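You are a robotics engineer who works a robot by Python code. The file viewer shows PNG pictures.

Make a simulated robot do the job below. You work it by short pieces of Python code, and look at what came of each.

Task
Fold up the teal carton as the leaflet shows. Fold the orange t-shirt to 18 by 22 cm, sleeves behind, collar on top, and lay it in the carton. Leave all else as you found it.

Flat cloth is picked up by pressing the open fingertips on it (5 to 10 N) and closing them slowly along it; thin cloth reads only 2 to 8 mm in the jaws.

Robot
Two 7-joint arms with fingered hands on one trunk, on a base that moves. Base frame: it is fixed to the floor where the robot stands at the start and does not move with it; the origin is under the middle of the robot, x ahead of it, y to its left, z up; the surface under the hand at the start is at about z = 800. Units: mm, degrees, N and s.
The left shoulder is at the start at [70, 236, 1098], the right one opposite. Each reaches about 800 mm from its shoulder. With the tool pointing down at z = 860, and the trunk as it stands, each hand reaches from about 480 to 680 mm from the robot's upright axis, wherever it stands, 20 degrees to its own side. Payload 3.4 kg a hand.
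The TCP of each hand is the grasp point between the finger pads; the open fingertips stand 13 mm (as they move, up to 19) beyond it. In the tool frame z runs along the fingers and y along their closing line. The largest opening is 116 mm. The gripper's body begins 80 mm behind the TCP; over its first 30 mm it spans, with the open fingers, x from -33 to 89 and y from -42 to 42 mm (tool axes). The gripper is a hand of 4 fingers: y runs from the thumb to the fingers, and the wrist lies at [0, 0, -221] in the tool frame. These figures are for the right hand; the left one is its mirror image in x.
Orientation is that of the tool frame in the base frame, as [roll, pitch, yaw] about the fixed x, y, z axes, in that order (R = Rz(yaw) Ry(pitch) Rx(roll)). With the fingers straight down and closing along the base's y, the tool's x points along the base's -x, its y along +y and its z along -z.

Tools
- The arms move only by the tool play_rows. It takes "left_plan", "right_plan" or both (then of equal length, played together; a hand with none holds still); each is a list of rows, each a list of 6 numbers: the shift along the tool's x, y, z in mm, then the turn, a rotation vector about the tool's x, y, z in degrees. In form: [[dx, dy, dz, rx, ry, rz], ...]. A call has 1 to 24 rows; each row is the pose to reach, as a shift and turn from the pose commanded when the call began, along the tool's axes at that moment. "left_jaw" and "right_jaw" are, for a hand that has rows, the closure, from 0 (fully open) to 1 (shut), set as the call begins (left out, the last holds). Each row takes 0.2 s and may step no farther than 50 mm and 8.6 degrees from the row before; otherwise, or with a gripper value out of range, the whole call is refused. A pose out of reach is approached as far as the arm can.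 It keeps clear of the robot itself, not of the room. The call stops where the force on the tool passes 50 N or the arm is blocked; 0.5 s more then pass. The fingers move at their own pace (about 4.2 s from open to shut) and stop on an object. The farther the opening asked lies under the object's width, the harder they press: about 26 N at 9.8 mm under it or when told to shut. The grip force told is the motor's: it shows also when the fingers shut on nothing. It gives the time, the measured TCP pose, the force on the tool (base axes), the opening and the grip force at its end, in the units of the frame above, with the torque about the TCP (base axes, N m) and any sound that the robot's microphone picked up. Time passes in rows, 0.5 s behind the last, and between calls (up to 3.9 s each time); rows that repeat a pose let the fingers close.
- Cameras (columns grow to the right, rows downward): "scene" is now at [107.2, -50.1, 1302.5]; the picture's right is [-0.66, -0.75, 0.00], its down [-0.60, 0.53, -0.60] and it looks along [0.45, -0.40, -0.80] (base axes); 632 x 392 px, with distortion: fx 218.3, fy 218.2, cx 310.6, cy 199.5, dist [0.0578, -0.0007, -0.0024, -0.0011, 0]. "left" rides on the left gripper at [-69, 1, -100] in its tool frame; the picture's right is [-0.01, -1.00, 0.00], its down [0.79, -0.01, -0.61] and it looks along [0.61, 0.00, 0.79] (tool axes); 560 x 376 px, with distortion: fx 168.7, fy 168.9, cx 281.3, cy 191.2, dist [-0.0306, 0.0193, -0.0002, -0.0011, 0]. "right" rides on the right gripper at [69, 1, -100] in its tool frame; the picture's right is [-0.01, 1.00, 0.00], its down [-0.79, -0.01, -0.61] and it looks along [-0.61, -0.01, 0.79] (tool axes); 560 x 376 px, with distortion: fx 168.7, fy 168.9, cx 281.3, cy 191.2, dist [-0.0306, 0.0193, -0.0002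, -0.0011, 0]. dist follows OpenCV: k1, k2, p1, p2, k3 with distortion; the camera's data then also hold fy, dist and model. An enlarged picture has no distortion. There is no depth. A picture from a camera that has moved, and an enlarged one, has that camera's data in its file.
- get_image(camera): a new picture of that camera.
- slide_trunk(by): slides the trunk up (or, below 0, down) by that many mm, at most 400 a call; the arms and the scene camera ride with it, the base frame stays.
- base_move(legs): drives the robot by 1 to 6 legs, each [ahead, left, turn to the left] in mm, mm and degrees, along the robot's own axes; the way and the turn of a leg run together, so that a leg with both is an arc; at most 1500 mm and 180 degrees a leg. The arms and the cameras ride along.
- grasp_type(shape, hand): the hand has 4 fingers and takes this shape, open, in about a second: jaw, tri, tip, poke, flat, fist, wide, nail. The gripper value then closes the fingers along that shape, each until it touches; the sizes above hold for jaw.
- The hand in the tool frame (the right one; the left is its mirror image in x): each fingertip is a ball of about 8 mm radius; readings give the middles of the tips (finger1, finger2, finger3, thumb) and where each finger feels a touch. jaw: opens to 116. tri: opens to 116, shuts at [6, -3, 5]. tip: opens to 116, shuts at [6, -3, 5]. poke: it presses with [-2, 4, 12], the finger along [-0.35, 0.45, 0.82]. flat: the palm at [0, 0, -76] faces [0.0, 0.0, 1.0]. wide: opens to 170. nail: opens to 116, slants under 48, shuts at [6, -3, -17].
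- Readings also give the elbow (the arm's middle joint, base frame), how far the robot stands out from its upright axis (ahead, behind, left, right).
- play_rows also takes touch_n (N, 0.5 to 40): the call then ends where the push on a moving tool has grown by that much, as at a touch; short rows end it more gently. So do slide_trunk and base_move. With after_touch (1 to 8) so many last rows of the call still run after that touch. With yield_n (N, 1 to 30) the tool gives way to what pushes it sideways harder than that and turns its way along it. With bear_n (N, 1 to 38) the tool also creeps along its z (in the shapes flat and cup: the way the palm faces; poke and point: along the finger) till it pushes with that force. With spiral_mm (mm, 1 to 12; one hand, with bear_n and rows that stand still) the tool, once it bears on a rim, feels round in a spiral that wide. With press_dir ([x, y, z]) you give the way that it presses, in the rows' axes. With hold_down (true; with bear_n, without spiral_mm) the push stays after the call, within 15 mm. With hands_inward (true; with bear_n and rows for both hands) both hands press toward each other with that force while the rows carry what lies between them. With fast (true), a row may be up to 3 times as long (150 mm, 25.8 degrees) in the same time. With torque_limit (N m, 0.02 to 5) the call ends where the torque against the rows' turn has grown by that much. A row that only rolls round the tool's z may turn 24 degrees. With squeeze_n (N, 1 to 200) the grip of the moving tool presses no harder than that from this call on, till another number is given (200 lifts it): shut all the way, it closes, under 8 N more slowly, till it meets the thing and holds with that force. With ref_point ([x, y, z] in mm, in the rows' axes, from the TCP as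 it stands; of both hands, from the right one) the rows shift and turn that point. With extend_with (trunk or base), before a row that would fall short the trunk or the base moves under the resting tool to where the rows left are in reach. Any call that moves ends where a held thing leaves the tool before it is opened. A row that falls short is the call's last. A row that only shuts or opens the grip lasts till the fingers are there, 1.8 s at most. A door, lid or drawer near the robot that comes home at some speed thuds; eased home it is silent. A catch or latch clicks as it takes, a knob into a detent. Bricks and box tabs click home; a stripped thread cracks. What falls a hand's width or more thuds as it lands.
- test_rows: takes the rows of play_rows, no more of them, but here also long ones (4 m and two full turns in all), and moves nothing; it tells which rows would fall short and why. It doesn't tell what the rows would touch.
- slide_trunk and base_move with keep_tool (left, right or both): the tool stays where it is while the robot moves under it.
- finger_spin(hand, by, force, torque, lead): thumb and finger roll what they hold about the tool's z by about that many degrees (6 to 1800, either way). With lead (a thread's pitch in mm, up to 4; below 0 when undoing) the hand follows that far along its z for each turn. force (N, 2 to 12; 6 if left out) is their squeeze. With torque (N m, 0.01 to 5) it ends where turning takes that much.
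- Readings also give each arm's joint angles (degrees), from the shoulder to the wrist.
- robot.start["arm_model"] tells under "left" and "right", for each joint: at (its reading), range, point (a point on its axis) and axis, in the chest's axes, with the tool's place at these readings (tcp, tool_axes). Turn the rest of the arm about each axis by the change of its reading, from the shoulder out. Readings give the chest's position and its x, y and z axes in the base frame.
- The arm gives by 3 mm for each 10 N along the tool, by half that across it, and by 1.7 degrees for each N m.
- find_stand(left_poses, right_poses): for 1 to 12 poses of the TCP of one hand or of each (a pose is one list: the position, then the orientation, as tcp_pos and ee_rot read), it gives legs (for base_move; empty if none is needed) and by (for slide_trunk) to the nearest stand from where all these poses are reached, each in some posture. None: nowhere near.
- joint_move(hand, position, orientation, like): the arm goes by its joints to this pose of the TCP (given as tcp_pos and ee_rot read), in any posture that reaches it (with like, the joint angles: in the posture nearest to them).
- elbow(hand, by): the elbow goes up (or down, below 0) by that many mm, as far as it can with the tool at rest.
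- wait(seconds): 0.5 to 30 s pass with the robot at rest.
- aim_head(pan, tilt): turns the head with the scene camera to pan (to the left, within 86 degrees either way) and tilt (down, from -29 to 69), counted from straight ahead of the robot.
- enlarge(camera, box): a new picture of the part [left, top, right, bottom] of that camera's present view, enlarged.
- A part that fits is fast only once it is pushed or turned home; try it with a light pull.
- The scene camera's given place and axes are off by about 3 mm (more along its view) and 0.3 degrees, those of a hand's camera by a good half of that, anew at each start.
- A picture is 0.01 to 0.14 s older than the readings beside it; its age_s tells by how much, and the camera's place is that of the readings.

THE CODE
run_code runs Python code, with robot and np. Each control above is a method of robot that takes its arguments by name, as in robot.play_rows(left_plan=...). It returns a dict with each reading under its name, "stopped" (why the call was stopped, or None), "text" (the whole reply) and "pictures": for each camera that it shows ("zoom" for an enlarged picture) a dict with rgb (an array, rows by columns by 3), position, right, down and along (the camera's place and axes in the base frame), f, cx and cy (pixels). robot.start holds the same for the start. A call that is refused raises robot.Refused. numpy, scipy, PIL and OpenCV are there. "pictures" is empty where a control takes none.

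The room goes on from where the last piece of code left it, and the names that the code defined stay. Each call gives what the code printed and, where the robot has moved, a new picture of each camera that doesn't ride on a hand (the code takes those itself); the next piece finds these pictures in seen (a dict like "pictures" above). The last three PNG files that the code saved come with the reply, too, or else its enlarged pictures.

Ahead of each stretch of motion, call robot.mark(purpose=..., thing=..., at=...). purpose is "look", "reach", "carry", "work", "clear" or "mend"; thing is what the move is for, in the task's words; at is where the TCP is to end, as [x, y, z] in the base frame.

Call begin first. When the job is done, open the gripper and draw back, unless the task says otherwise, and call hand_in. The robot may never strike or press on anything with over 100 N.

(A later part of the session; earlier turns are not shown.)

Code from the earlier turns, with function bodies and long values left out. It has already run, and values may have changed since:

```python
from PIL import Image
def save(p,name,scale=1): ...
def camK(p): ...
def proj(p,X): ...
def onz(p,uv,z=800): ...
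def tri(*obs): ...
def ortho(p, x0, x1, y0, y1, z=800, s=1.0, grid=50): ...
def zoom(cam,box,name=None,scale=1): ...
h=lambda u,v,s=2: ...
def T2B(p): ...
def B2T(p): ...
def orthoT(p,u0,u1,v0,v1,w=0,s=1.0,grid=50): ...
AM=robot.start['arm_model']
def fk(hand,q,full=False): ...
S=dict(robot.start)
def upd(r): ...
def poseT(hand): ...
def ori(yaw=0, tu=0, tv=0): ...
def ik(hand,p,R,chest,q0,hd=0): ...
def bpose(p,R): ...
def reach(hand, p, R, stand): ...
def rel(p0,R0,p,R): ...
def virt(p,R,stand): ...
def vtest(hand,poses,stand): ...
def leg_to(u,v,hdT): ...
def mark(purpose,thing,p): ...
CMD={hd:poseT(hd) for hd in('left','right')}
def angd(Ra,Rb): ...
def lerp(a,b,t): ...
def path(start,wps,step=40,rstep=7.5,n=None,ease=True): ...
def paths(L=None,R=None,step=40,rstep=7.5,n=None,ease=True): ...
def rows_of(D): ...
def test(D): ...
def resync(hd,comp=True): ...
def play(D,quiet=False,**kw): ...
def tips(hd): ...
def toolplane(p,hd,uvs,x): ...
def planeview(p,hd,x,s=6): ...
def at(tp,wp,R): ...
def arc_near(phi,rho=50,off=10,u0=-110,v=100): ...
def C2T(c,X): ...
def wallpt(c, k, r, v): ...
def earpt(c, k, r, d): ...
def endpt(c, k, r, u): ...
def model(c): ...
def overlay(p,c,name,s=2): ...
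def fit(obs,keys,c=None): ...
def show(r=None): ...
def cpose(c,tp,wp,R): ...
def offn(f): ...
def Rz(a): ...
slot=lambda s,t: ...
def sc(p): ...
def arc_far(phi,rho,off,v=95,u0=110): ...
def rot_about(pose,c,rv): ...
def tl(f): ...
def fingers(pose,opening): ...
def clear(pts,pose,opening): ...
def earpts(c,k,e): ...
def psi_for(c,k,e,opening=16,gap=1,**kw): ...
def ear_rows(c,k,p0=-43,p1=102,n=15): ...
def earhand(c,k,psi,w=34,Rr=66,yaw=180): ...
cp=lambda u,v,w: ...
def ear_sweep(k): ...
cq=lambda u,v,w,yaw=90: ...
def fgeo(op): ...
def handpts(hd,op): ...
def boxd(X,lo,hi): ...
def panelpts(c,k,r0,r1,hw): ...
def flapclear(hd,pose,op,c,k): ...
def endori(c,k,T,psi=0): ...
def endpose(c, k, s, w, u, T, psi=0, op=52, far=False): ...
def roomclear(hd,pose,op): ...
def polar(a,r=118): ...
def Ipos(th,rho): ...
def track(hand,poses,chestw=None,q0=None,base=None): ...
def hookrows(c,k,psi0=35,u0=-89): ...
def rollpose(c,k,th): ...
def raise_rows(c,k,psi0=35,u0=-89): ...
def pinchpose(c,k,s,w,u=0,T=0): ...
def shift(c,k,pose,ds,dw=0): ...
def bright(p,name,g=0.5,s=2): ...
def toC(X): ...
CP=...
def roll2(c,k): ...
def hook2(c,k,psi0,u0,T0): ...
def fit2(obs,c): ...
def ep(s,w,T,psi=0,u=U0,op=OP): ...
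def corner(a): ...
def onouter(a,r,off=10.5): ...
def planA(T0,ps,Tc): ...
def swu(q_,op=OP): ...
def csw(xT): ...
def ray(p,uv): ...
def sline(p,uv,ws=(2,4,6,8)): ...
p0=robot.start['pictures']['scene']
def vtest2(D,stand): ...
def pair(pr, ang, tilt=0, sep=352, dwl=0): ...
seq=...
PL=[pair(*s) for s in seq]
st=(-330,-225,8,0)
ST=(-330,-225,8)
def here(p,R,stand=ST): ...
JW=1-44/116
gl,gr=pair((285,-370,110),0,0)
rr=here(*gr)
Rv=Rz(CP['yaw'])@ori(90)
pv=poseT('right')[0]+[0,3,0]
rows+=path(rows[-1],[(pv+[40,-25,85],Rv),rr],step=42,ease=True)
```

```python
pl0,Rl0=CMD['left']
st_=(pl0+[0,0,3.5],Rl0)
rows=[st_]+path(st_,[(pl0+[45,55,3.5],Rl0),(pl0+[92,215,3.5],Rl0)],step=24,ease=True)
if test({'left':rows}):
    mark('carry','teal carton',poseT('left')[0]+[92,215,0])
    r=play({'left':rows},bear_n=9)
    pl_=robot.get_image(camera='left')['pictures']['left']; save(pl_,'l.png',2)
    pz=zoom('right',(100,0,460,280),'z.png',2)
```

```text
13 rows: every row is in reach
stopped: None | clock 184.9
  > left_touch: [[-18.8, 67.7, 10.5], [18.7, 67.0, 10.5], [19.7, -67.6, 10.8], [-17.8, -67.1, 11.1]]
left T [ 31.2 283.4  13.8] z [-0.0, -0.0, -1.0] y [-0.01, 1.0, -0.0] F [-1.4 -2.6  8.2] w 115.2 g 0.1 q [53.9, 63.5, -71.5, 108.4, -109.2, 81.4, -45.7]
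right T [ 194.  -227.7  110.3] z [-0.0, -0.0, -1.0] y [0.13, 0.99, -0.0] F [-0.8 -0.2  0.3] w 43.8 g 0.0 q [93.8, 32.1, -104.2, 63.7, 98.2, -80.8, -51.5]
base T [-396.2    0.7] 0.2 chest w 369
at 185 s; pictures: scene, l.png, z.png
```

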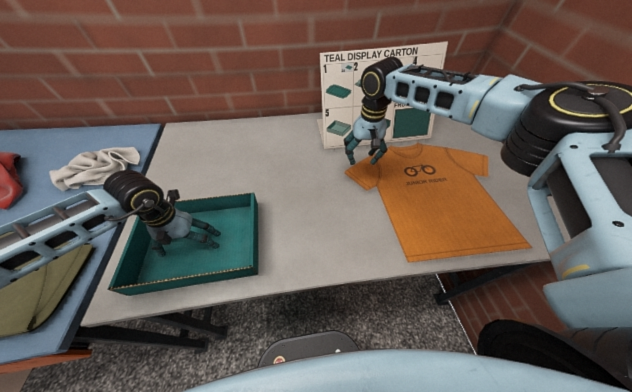

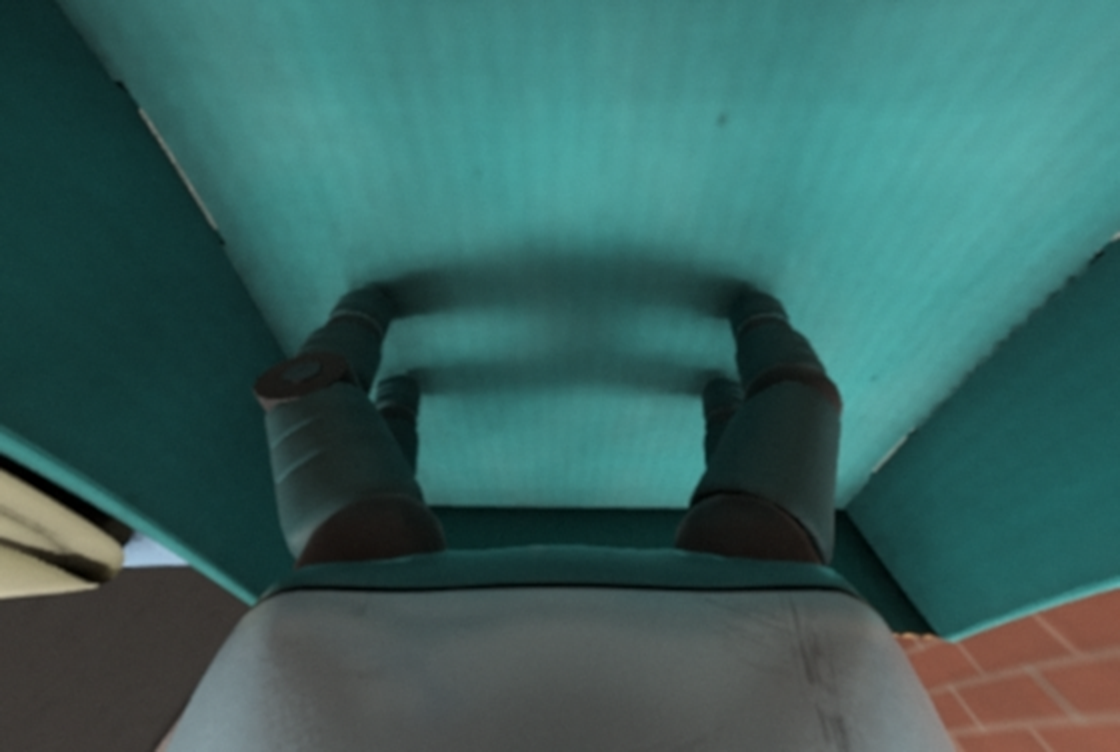

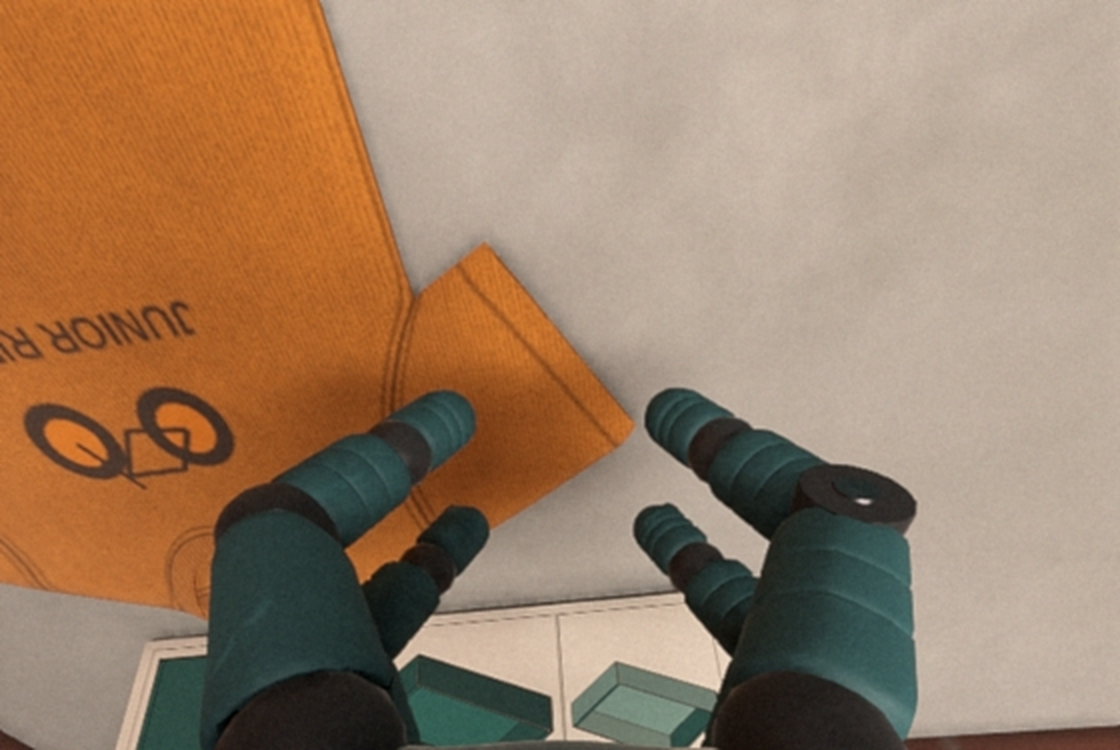

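```python
Zsh=zoom('scene',(335,130,545,275))
Image.fromarray(orthoT(sc(Zsh),-140,400,-760,-160,2,1.6,50)).save('a.png')
Zlf=zoom('scene',(310,30,460,165),'b.png',2)
pr_=robot.get_image(camera='right')['pictures']['right']
Image.fromarray(orthoT(pr_,-140,400,-760,-160,2,1.6,50)).save('c.png')
```

```text
at 185 s; pictures: a.png, b.png, c.png
```

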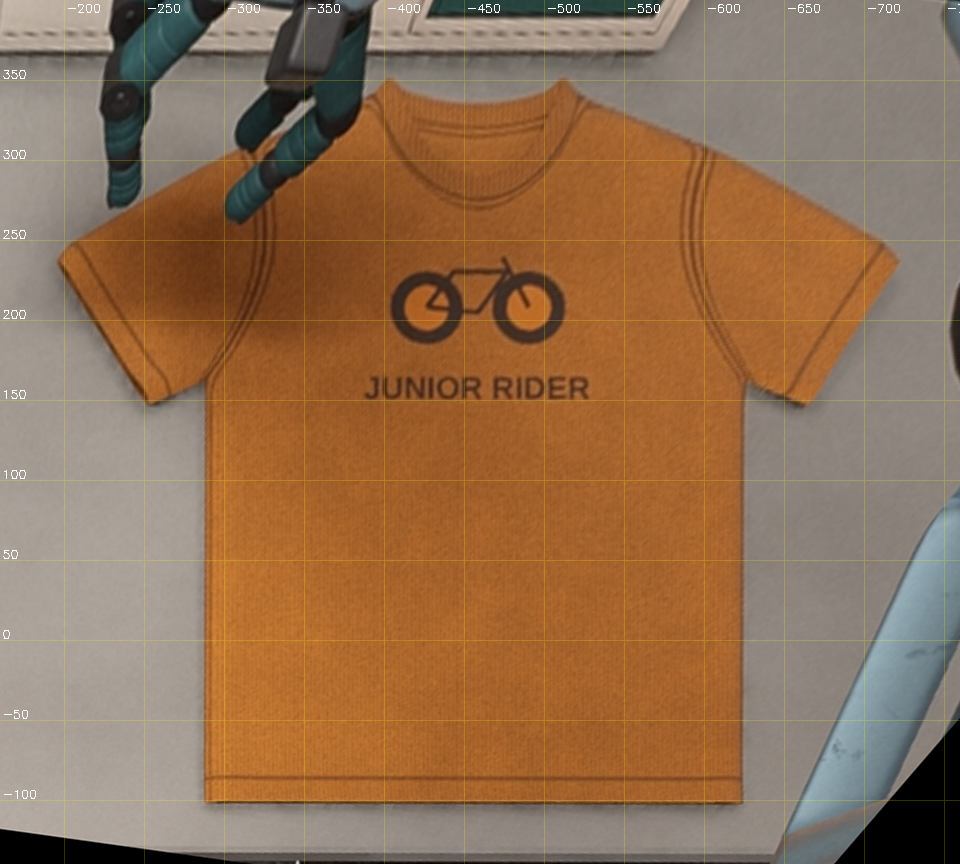

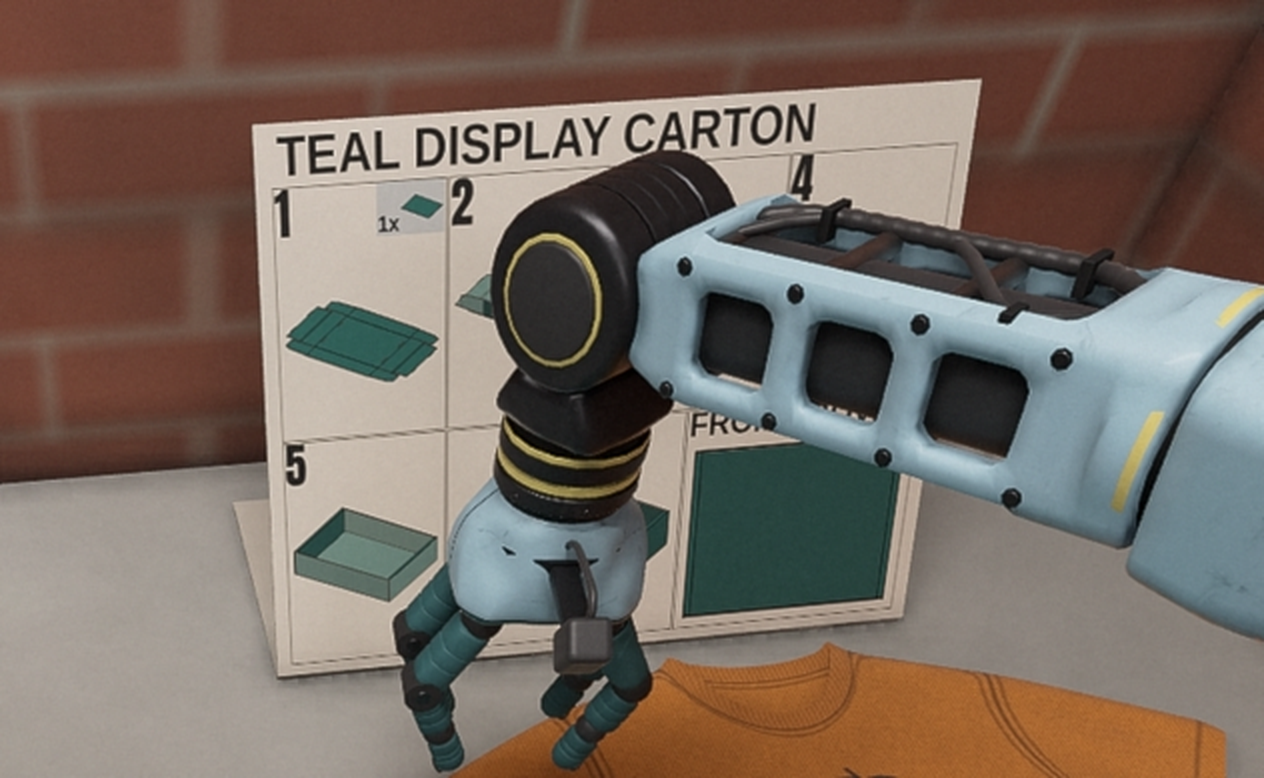

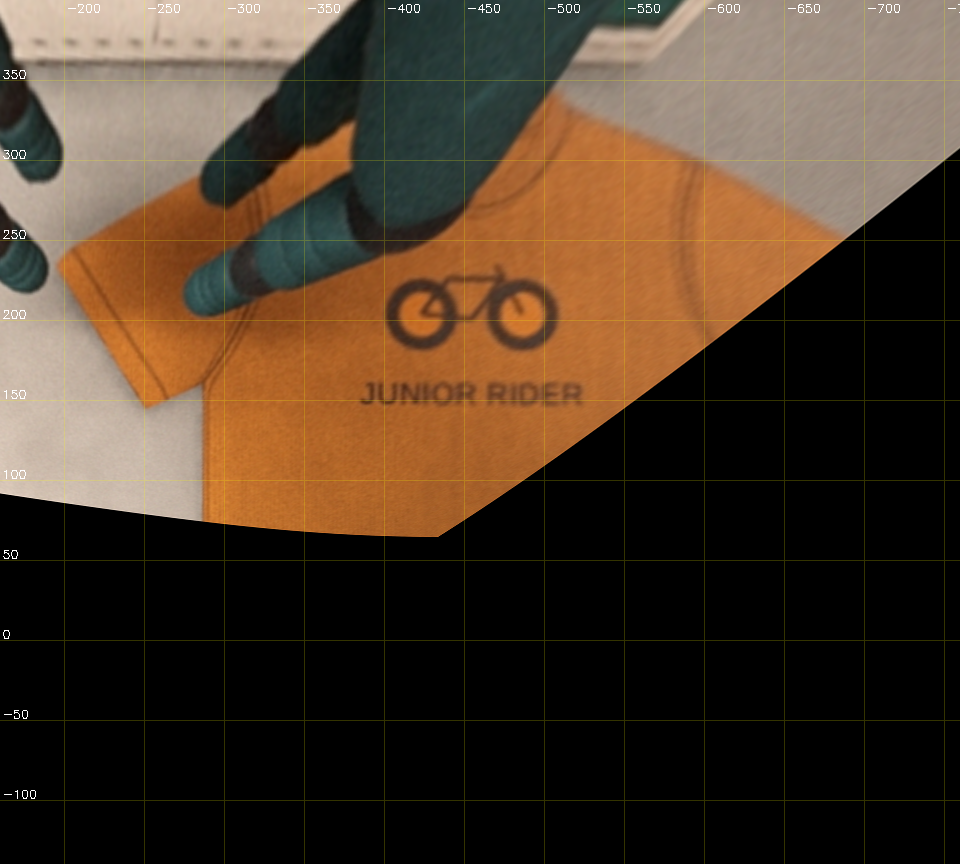

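```python
CP2=dict(CP); CP2.update(u=32,v=255,R=90,R2=90,R3=90,NR=90,FR=90)
VF=-364
gl,gr=pair((285,VF,110),0,0)
rl=here(*gl); print(rl[0])
pl0=poseT('left')[0]; Rl0=CMD['left'][1]
rows=path(CMD['left'],[(pl0+[0,0,12],Rl0)],n=1)
rows+=path(rows[-1],[(pl0+[0,-4,55],Rl0),(pl0+[-5,-40,92],Rl0),(pl0+[-25,-110,105],Rl0),(np.array([-90,-40,118.]),rl[1]),rl],step=44,ease=True)
if test({'left':rows}):
    mark('clear','teal carton',rows[-1][0])
    r=play({'left':rows},left_jaw=JW)
    pl_=robot.get_image(camera='left')['pictures']['left']; save(pl_,'l.png',2)
    pz=zoom('scene',(95,170,275,310),'z.png',2)
```

```text
[-154.7 -172.9  110. ]
16 rows: every row is in reach
stopped: None | clock 188.7
left T [-154.8 -171.7  109.6] z [-0.0, 0.0, -1.0] y [0.14, 0.99, 0.0] F [0.5 0.1 0.2] w 44.4 g 0.0 q [73.4, -18.8, -87.8, 91.1, -105.5, 97.9, 10.4]
right T [ 194.7 -227.6  109.9] z [-0.0, -0.0, -1.0] y [0.13, 0.99, -0.0] F [-0.1  0.2 -0.5] w 43.8 g 0.0 q [93.8, 32.1, -104.2, 63.8, 98.2, -80.8, -51.5]
base T [-396.2    0.7] 0.2 chest w 369
at 189 s; pictures: scene, l.png, z.png
```

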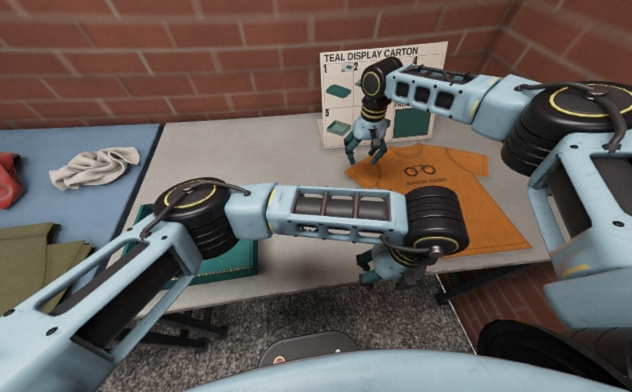

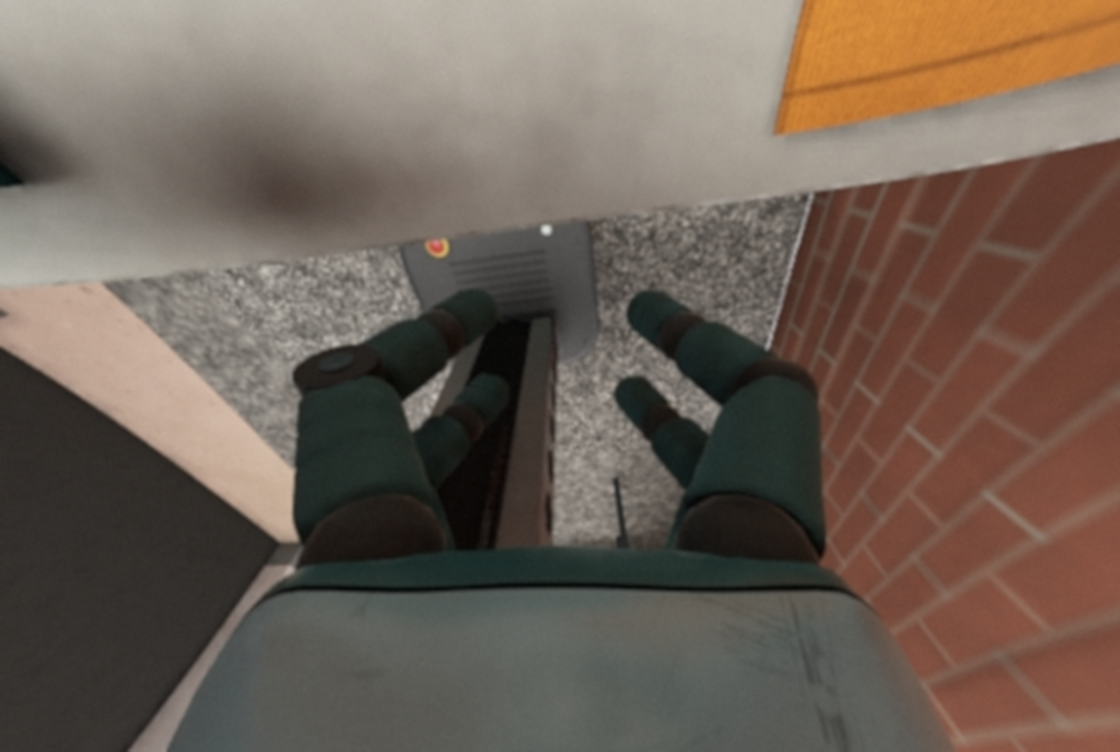

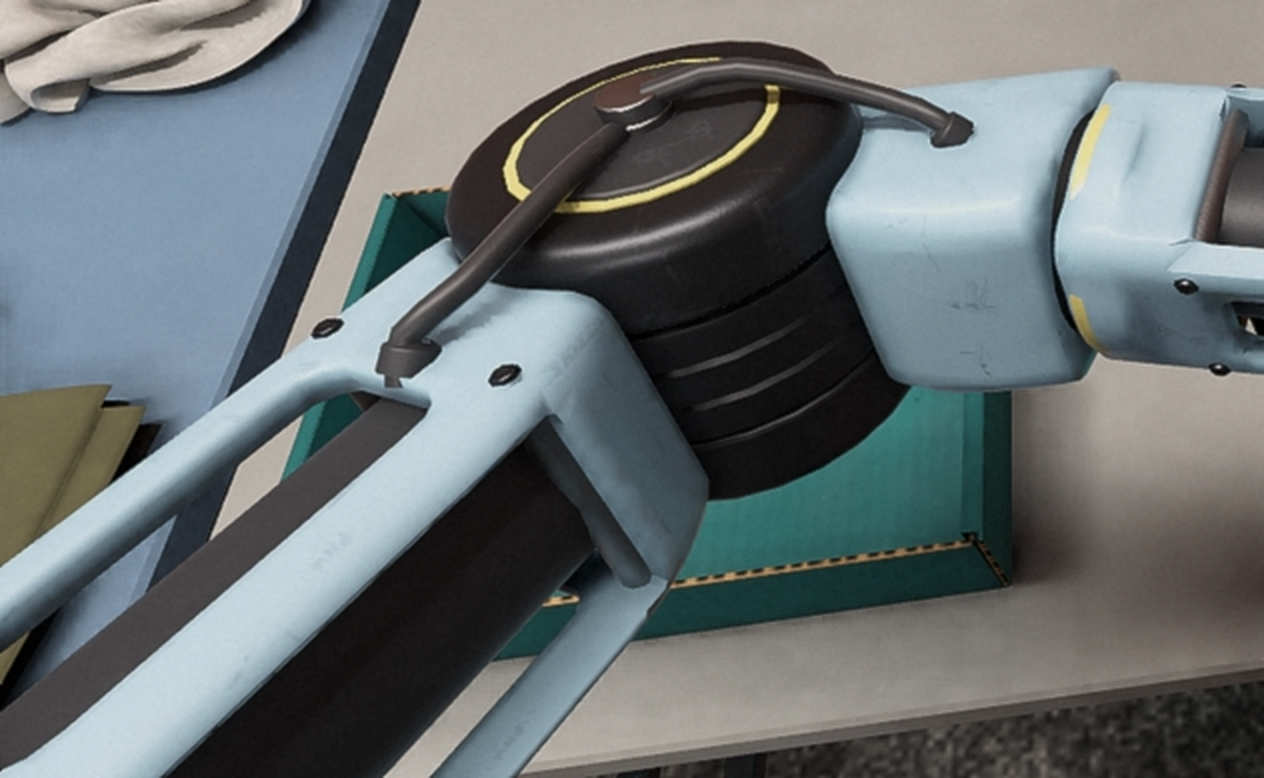

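```python
for z_ in (150,250,350): print([B2T(onz(pl_,h(*uv),z_)[0]).round().tolist() for uv in((551,318),(590,222),(402,245))])
colu=max(B2T(onz(pl_,h(551,318),z_)[0])[0] for z_ in (150,350))
print('column front ahead of axis <=',colu+396)
if colu+396<150:
    leg=leg_to(*ST); print(leg)
    mark('reach','orange t-shirt',(285,VF,110))
    r=robot.base_move(legs=[leg]); show(r)
    for hd in('left','right'):
        CMD[hd]=poseT(hd)
    pl_=robot.get_image(camera='left')['pictures']['left']; pr_=robot.get_image(camera='right')['pictures']['right']
    Image.fromarray(np.concatenate([orthoT(pl_,-160,400,-560,-180,2,1.5,50),orthoT(pr_,-160,400,-560,-180,2,1.5,50)],1)).save('a.png')
```

```text
[[-510.0, -88.0, -650.0], [-275.0, -217.0, -650.0], [-267.0, 247.0, -650.0]]
[[-461.0, -98.0, -550.0], [-253.0, -213.0, -550.0], [-246.0, 197.0, -550.0]]
[[-412.0, -109.0, -450.0], [-231.0, -208.0, -450.0], [-225.0, 148.0, -450.0]]
column front ahead of axis <= -15.754902919414292
[50.0658638406775, -230.00702452718454, 7.849999999999999]
stopped: None | clock 191.0
left T [ -66.6 -371.7  109.4] z [-0.01, 0.0, -1.0] y [0.01, 1.0, 0.0] F [ 0.4 -0.4  0. ] w 44.4 g 0.0 q [73.3, -18.7, -87.7, 91.1, -105.6, 97.8, 10.3]
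right T [ 286.6 -380.9  109.6] z [-0.0, -0.0, -1.0] y [0.0, 1.0, -0.0] F [-0.  -0.9  0. ] w 43.8 g 0.1 q [93.8, 32.1, -104.2, 63.8, 98.2, -80.8, -51.5]
base T [-327.8 -231.1] 7.9 chest w 369
at 191 s; pictures: scene, a.png
```

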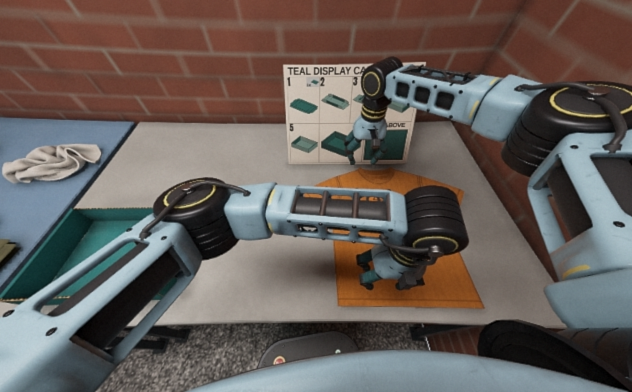

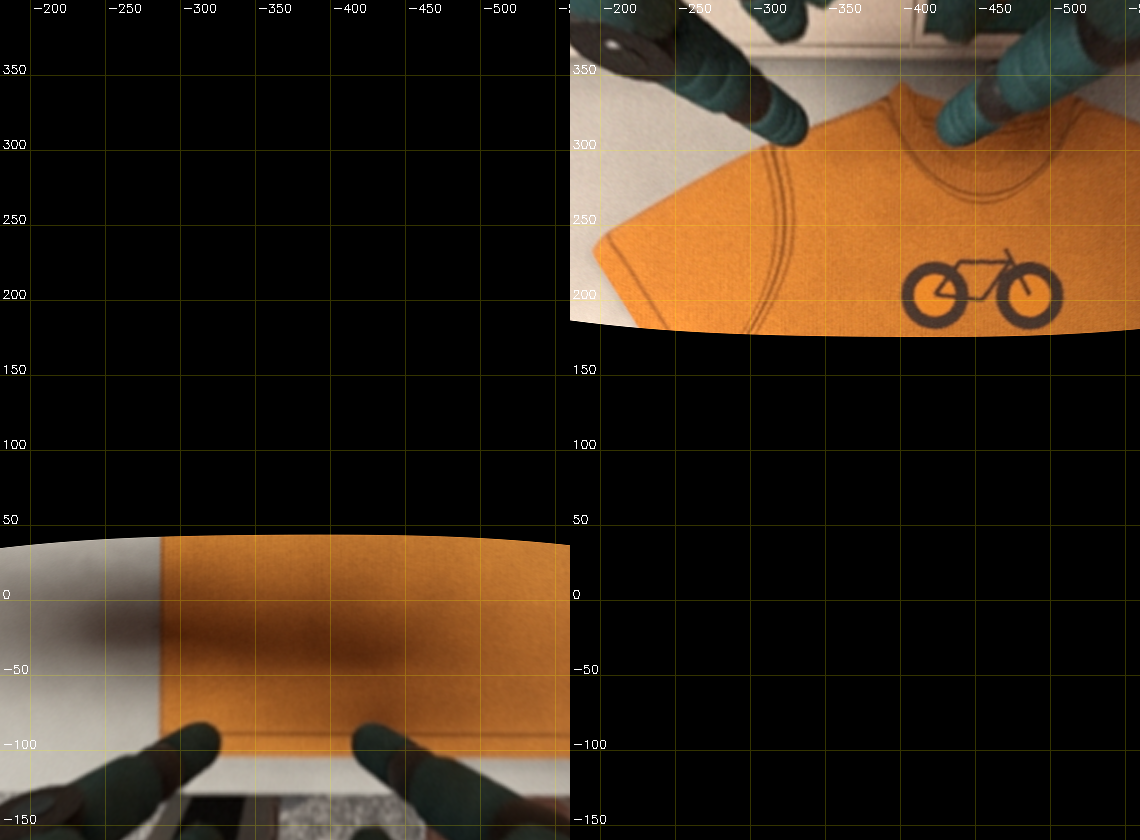

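```python
VF=-363; SEP=351
gl,gr=pair((281,VF,19),0,0,SEP)
D=paths([(gl[0]+[0,0,25],gl[1]),gl],[(gr[0]+[0,0,25],gr[1]),gr],step=22)
if test(D):
    mark('reach','orange t-shirt',(281,VF,15))
    r=play(D)
    r=play({k:[CMD[k]]*4 for k in D},bear_n=7)
    print(S['left_fingertips'],S['right_fingertips'])
    pl_=robot.get_image(camera='left')['pictures']['left']; pr_=robot.get_image(camera='right')['pictures']['right']
    save(pl_,'l.png',2); save(pr_,'r.png',2)
```

```text
5 rows: every row is in reach
stopped: None | clock 193.3
left T [ -70.3 -362.3   19.5] z [0.0, 0.0, -1.0] y [-0.0, 1.0, 0.0] F [ 0.3 -0.1  0.8] w 44.4 g 0.0 q [67.0, -16.3, -99.0, 89.0, -112.2, 87.7, 9.9]
right T [ 279.7 -361.6   19.7] z [-0.0, -0.0, -1.0] y [0.0, 1.0, -0.0] F [-0.  -0.1 -0.2] w 43.8 g 0.0 q [83.6, 27.4, -104.4, 58.8, 94.0, -72.4, -50.5]
base T [-327.8 -231.1] 7.9 chest w 369
stopped: None | clock 194.7
left T [ -70.5 -362.8   14.7] z [0.0, -0.0, -1.0] y [-0.0, 1.0, -0.0] F [ 0.3  0.1 10.3] w 44.8 g 0.1 q [66.5, -16.3, -99.5, 88.3, -112.5, 86.8, 9.4]
right T [ 279.6 -361.8   14.7] z [-0.0, -0.0, -1.0] y [0.0, 1.0, -0.0] F [-0.8 -1.2  7.8] w 44.4 g 0.0 q [82.7, 26.9, -104.2, 57.6, 93.9, -71.9, -51.1]
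base T [-327.7 -231.2] 7.9 chest w 369
[[-19.4, 29.9, 4.7], [19.1, 29.2, 4.2], [19.5, -30.7, 4.2], [-17.5, -30.4, 3.8]] [[19.3, 30.4, 3.5], [-19.2, 29.2, 2.8], [-19.1, -30.6, 5.2], [18.7, -30.1, 3.9]]
at 195 s; pictures: scene, l.png, r.png
```

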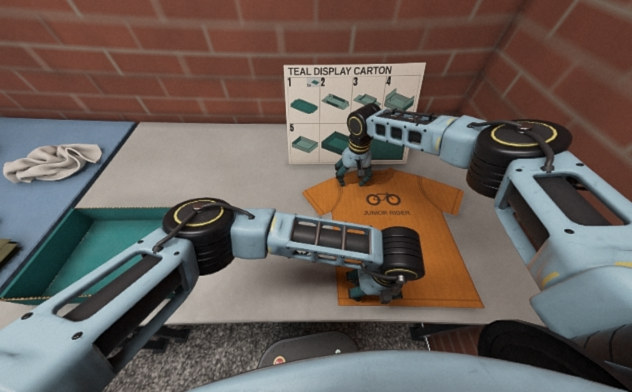

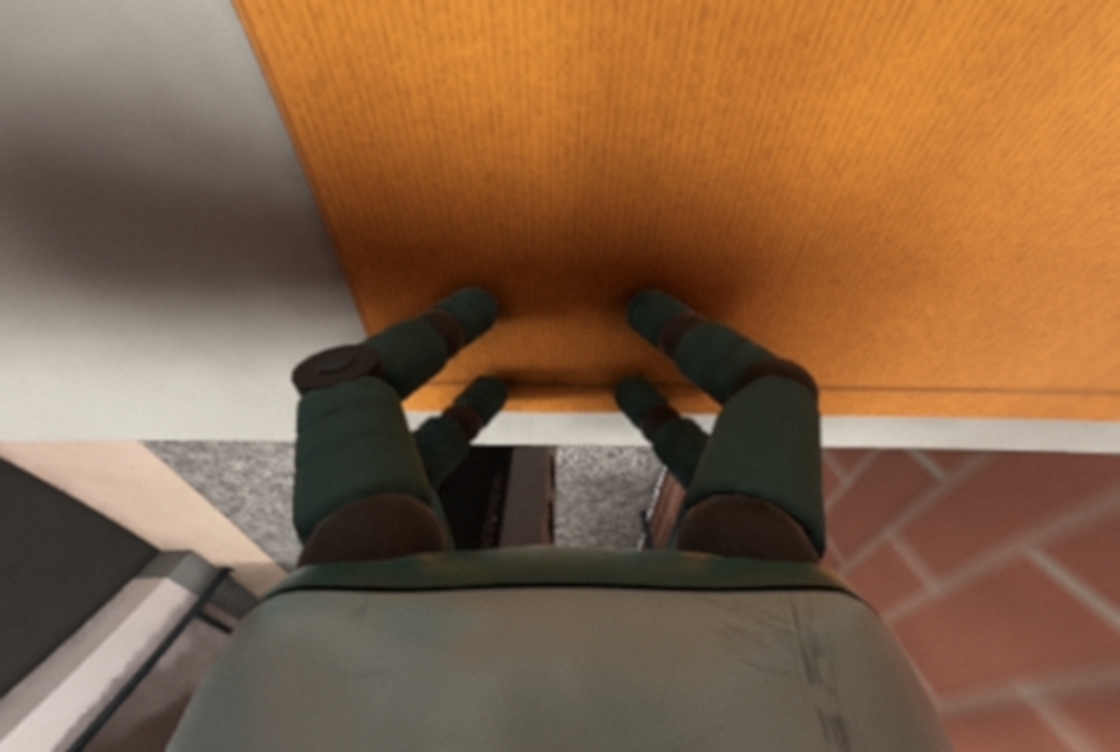

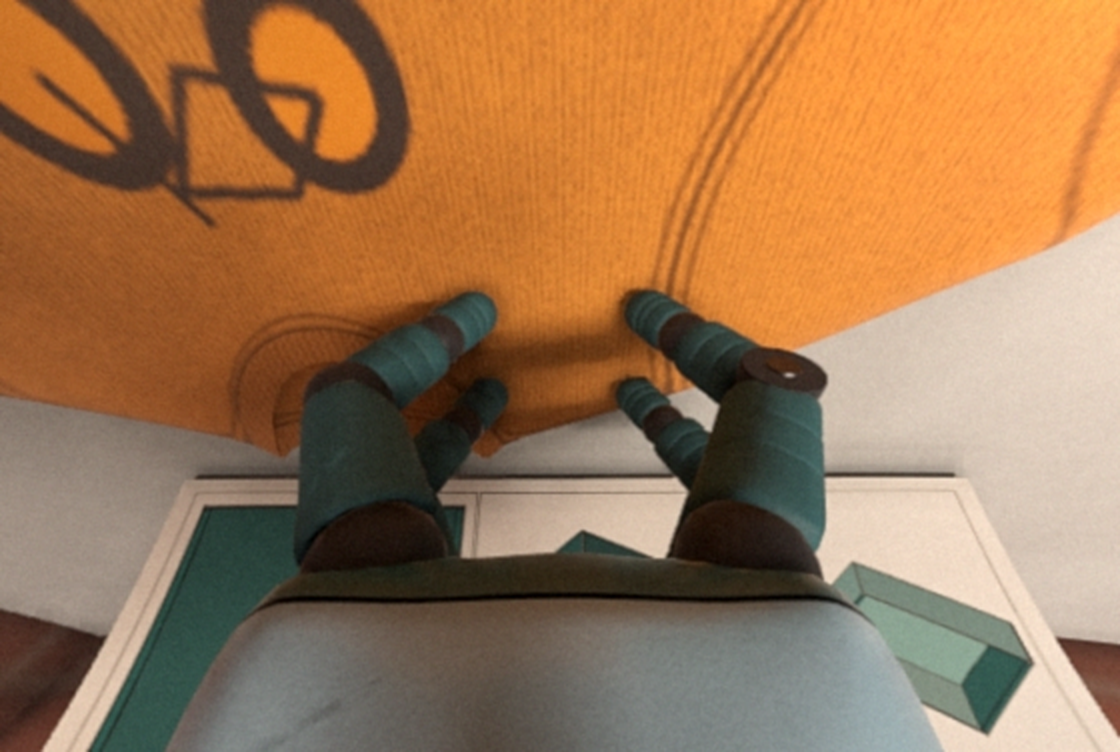

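```python
mark('work','orange t-shirt',(281,VF,15))
r=play({k:[CMD[k]]*9 for k in ('left','right')},bear_n=7,left_jaw=1,right_jaw=1,squeeze_n=200)
print(S['left_fingertips'],S['right_fingertips'])
def cams(sc_=2):
    global pl_,pr_
    pl_=robot.get_image(camera='left')['pictures']['left']; pr_=robot.get_image(camera='right')['pictures']['right']
    save(pl_,'l.png',sc_); save(pr_,'r.png',sc_)
cams(); pz=zoom('scene',(280,150,500,320),'z.png',2)
```

```text
stopped: None | clock 199.1
left T [ -70.4 -362.7   15.4] z [0.01, 0.0, -1.0] y [-0.0, 1.0, 0.0] F [-0.   0.3  7.4] w 2.3 g 25.4 q [66.7, -16.4, -99.6, 88.4, -112.6, 87.0, 9.6]
right T [ 279.9 -361.6   14.8] z [0.0, -0.0, -1.0] y [0.0, 1.0, -0.0] F [-1.2 -1.5  6.4] w 0.0 g 25.9 q [82.8, 27.2, -104.2, 58.2, 93.6, -71.6, -50.8]
base T [-327.7 -231.2] 7.9 chest w 369
[[-19.3, 9.2, 4.4], [19.5, 6.1, 2.0], [18.9, -10.4, 1.9], [-19.1, -6.3, 3.5]] [[19.2, 17.0, 3.8], [-19.0, 14.0, 4.0], [-19.7, -3.6, 5.1], [19.5, -0.3, 3.8]]
at 199 s; pictures: scene, l.png, r.png, z.png
```

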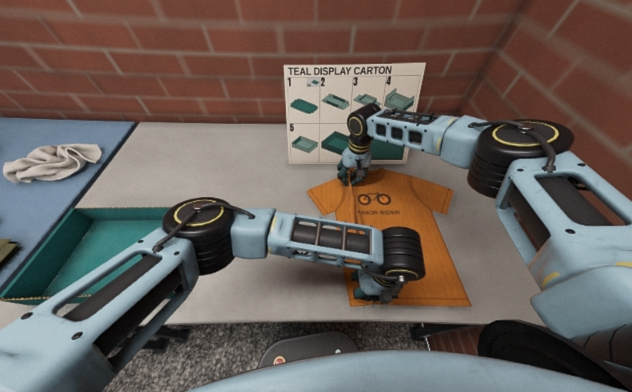

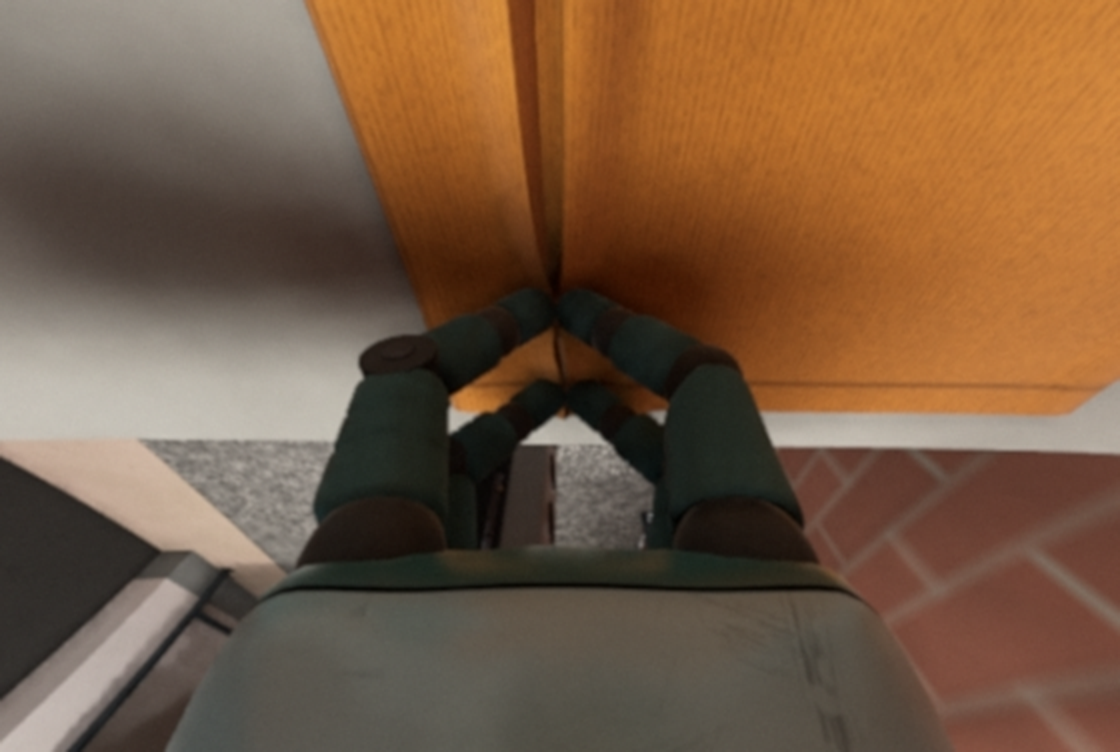

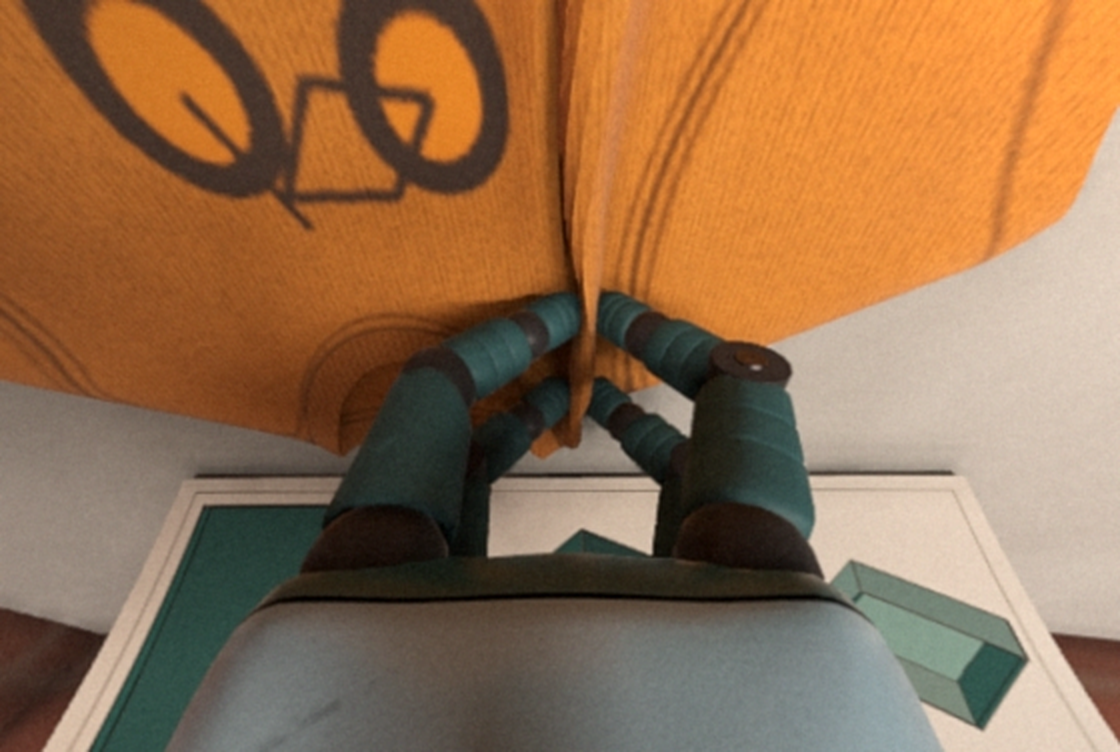

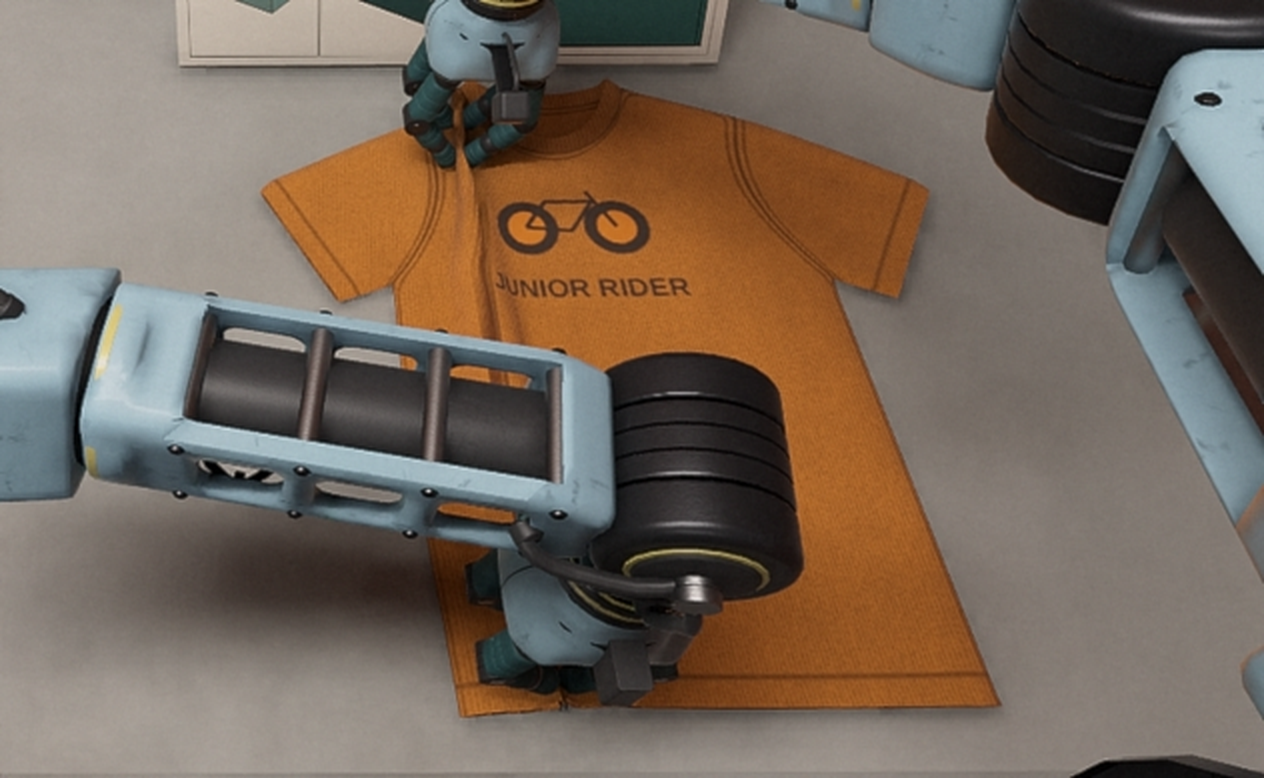

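```python
SEP=349
def pairrows(seq,sep,n=None,step=40,rstep=6,ease=True):
    # seq: (pr, ang, tilt); interpolated in these terms so that the hands keep their distance
    X=np.array([list(s[0])+[s[1],s[2]] for s in seq],float)
    c=[]
    for a,b in zip(seq[:-1],seq[1:]):
        A_,B_=pair(*a,sep),pair(*b,sep)
        c.append(max(np.linalg.norm(A_[0][0]-B_[0][0])/step,np.linalg.norm(A_[1][0]-B_[1][0])/step,angd(A_[0][1],B_[0][1])/rstep))
    cs=np.r_[0,np.cumsum(c)]
    if n is None: n=int(np.ceil(cs[-1]*(1.15 if ease else 1)))
    t=np.arange(1,n+1)/n
    if ease: t=t-0.13*np.sin(2*np.pi*t)/(2*np.pi)
    Y=np.stack([np.interp(t*cs[-1],cs,X[:,j]) for j in range(5)],1)
    P=[pair(y[:3],y[3],y[4],sep) for y in Y]
    return {'left':[p[0] for p in P],'right':[p[1] for p in P]}
D=pairrows([((280,-362,13),0,0),((280,-362,40),0,0),((281,-364,85),-4,0)],SEP,step=16)
if test(D):
    mark('carry','orange t-shirt',D['right'][-1][0])
    r=play(D); cams(); pz=zoom('scene',(280,130,500,320),'z.png',2)
```

```text
6 rows: every row is in reach
stopped: None | clock 200.8
left T [ -66.6 -339.2   84.6] z [0.0, 0.0, -1.0] y [0.07, 1.0, 0.0] F [ 0.3 -0.3 -0.4] w 2.4 g 26.0 q [73.3, -11.7, -91.7, 98.6, -106.2, 94.2, 8.3]
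right T [ 280.2 -364.3   82.9] z [0.0, -0.0, -1.0] y [0.07, 1.0, 0.0] F [-0.5 -0.9 -0.5] w 0.0 g 26.5 q [89.1, 31.1, -100.9, 64.7, 94.1, -79.3, -45.0]
base T [-327.8 -231.1] 7.9 chest w 369
at 201 s; pictures: scene, l.png, r.png, z.png
```

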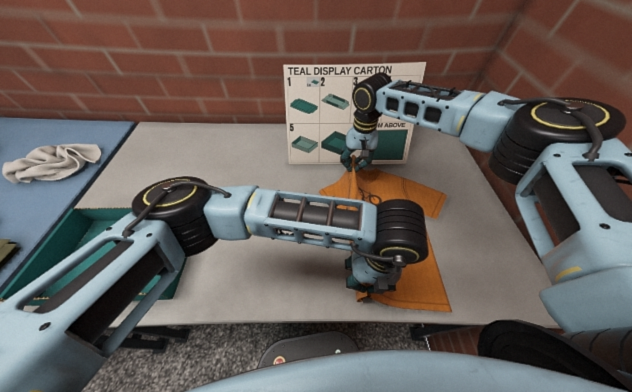

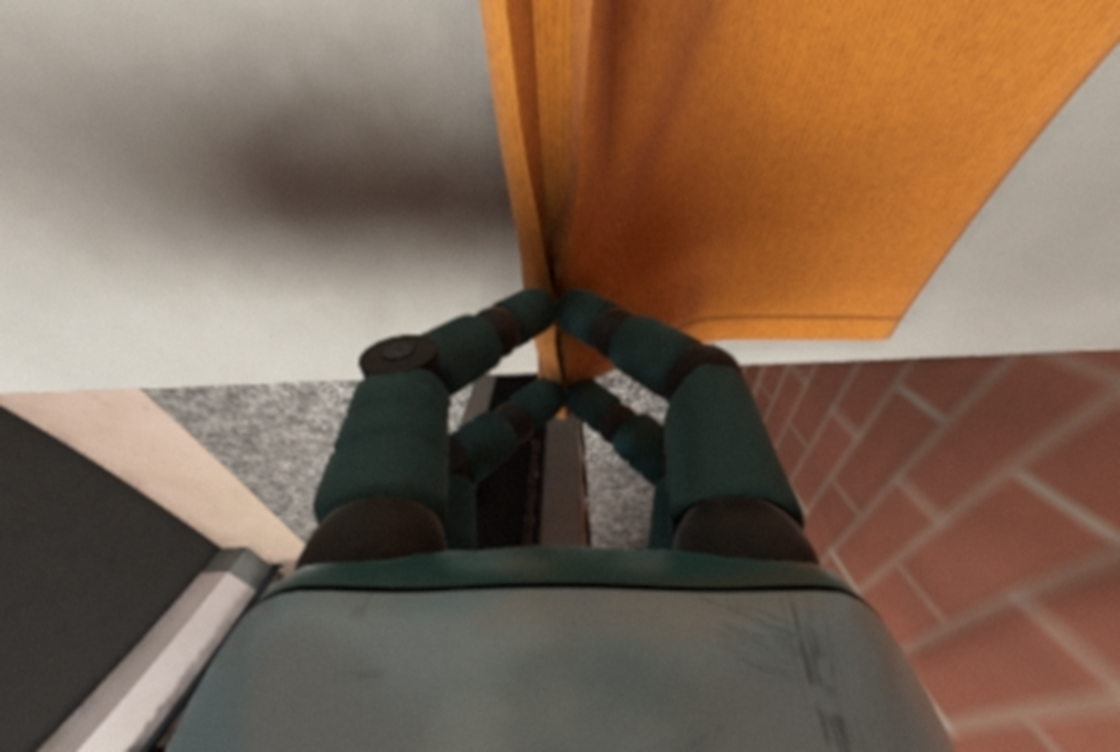

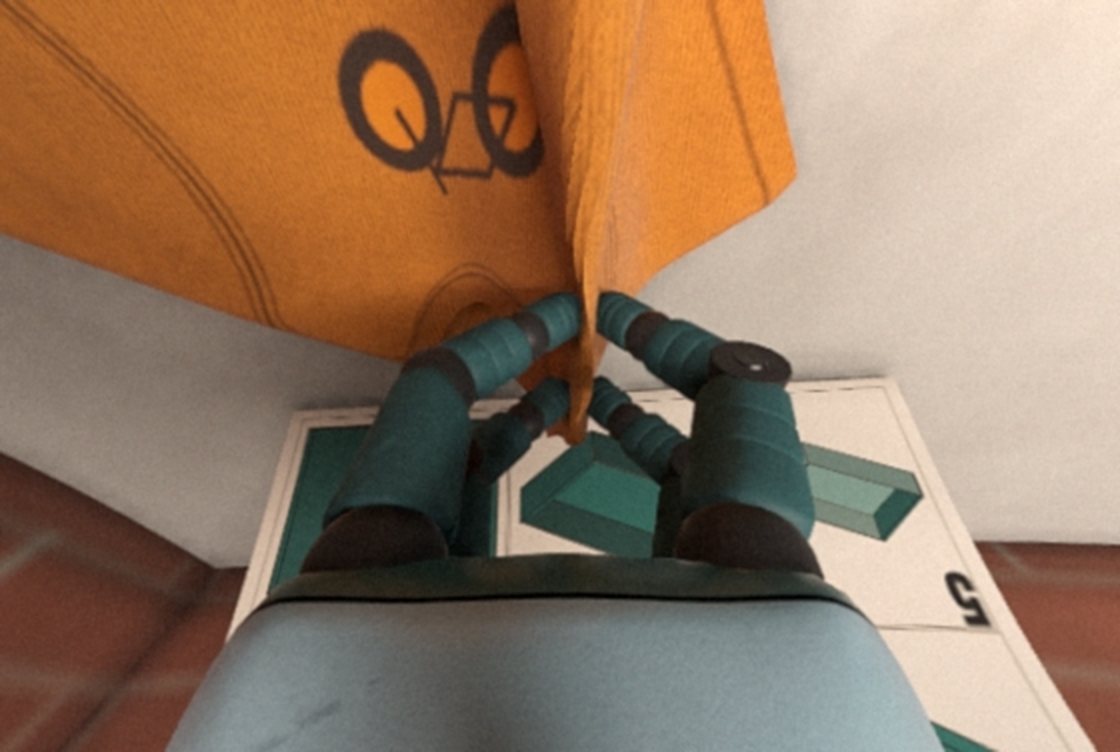

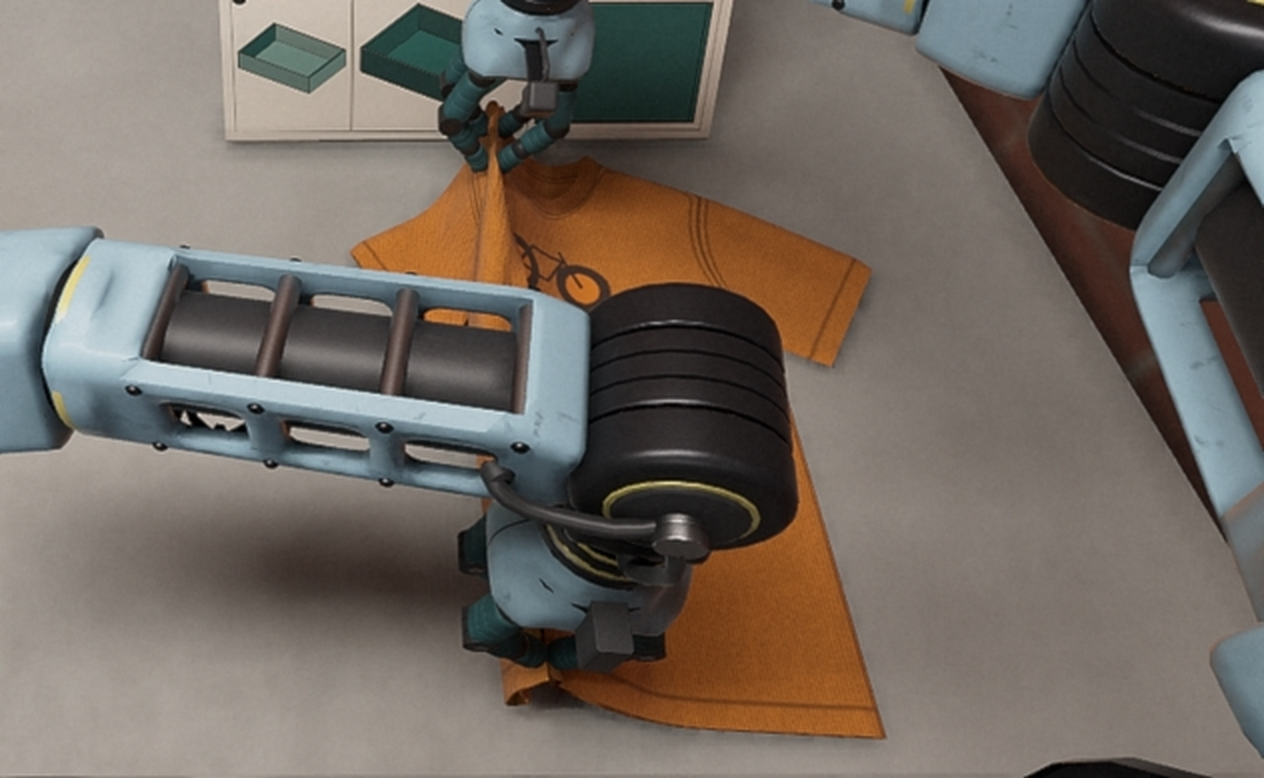

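```python
seq=[((281,-364,85),-4,0),((286,-372,160),-22,7),((293,-380,245),-48,17),((305,-388,315),-73,27),((320,-392,352),-90,33)]
D=pairrows(seq,SEP,step=34,rstep=5.5)
if test(D):
    mark('carry','orange t-shirt',D['right'][-1][0])
    r=play(D); cams(); pz=zoom('scene',(170,20,470,260),'z.png',2)
```

```text
21 rows: every row is in reach
stopped: None | clock 206.1
left T [319.8 -41.3 351.4] z [0.54, -0.0, -0.84] y [0.84, 0.0, 0.54] F [-0.  -1.1  0.2] w 2.5 g 26.2 q [107.9, 20.3, -87.1, 63.5, -98.2, 79.0, -143.4]
right T [ 319.6 -391.8  350.2] z [0.54, -0.0, -0.84] y [0.84, 0.0, 0.54] F [-1.2  1.4  0. ] w 0.0 g 26.0 q [115.8, 44.7, -96.2, 86.1, 82.5, -81.5, 49.2]
base T [-327.7 -231.2] 7.9 chest w 369
at 209 s; pictures: scene, l.png, r.png, z.png
```

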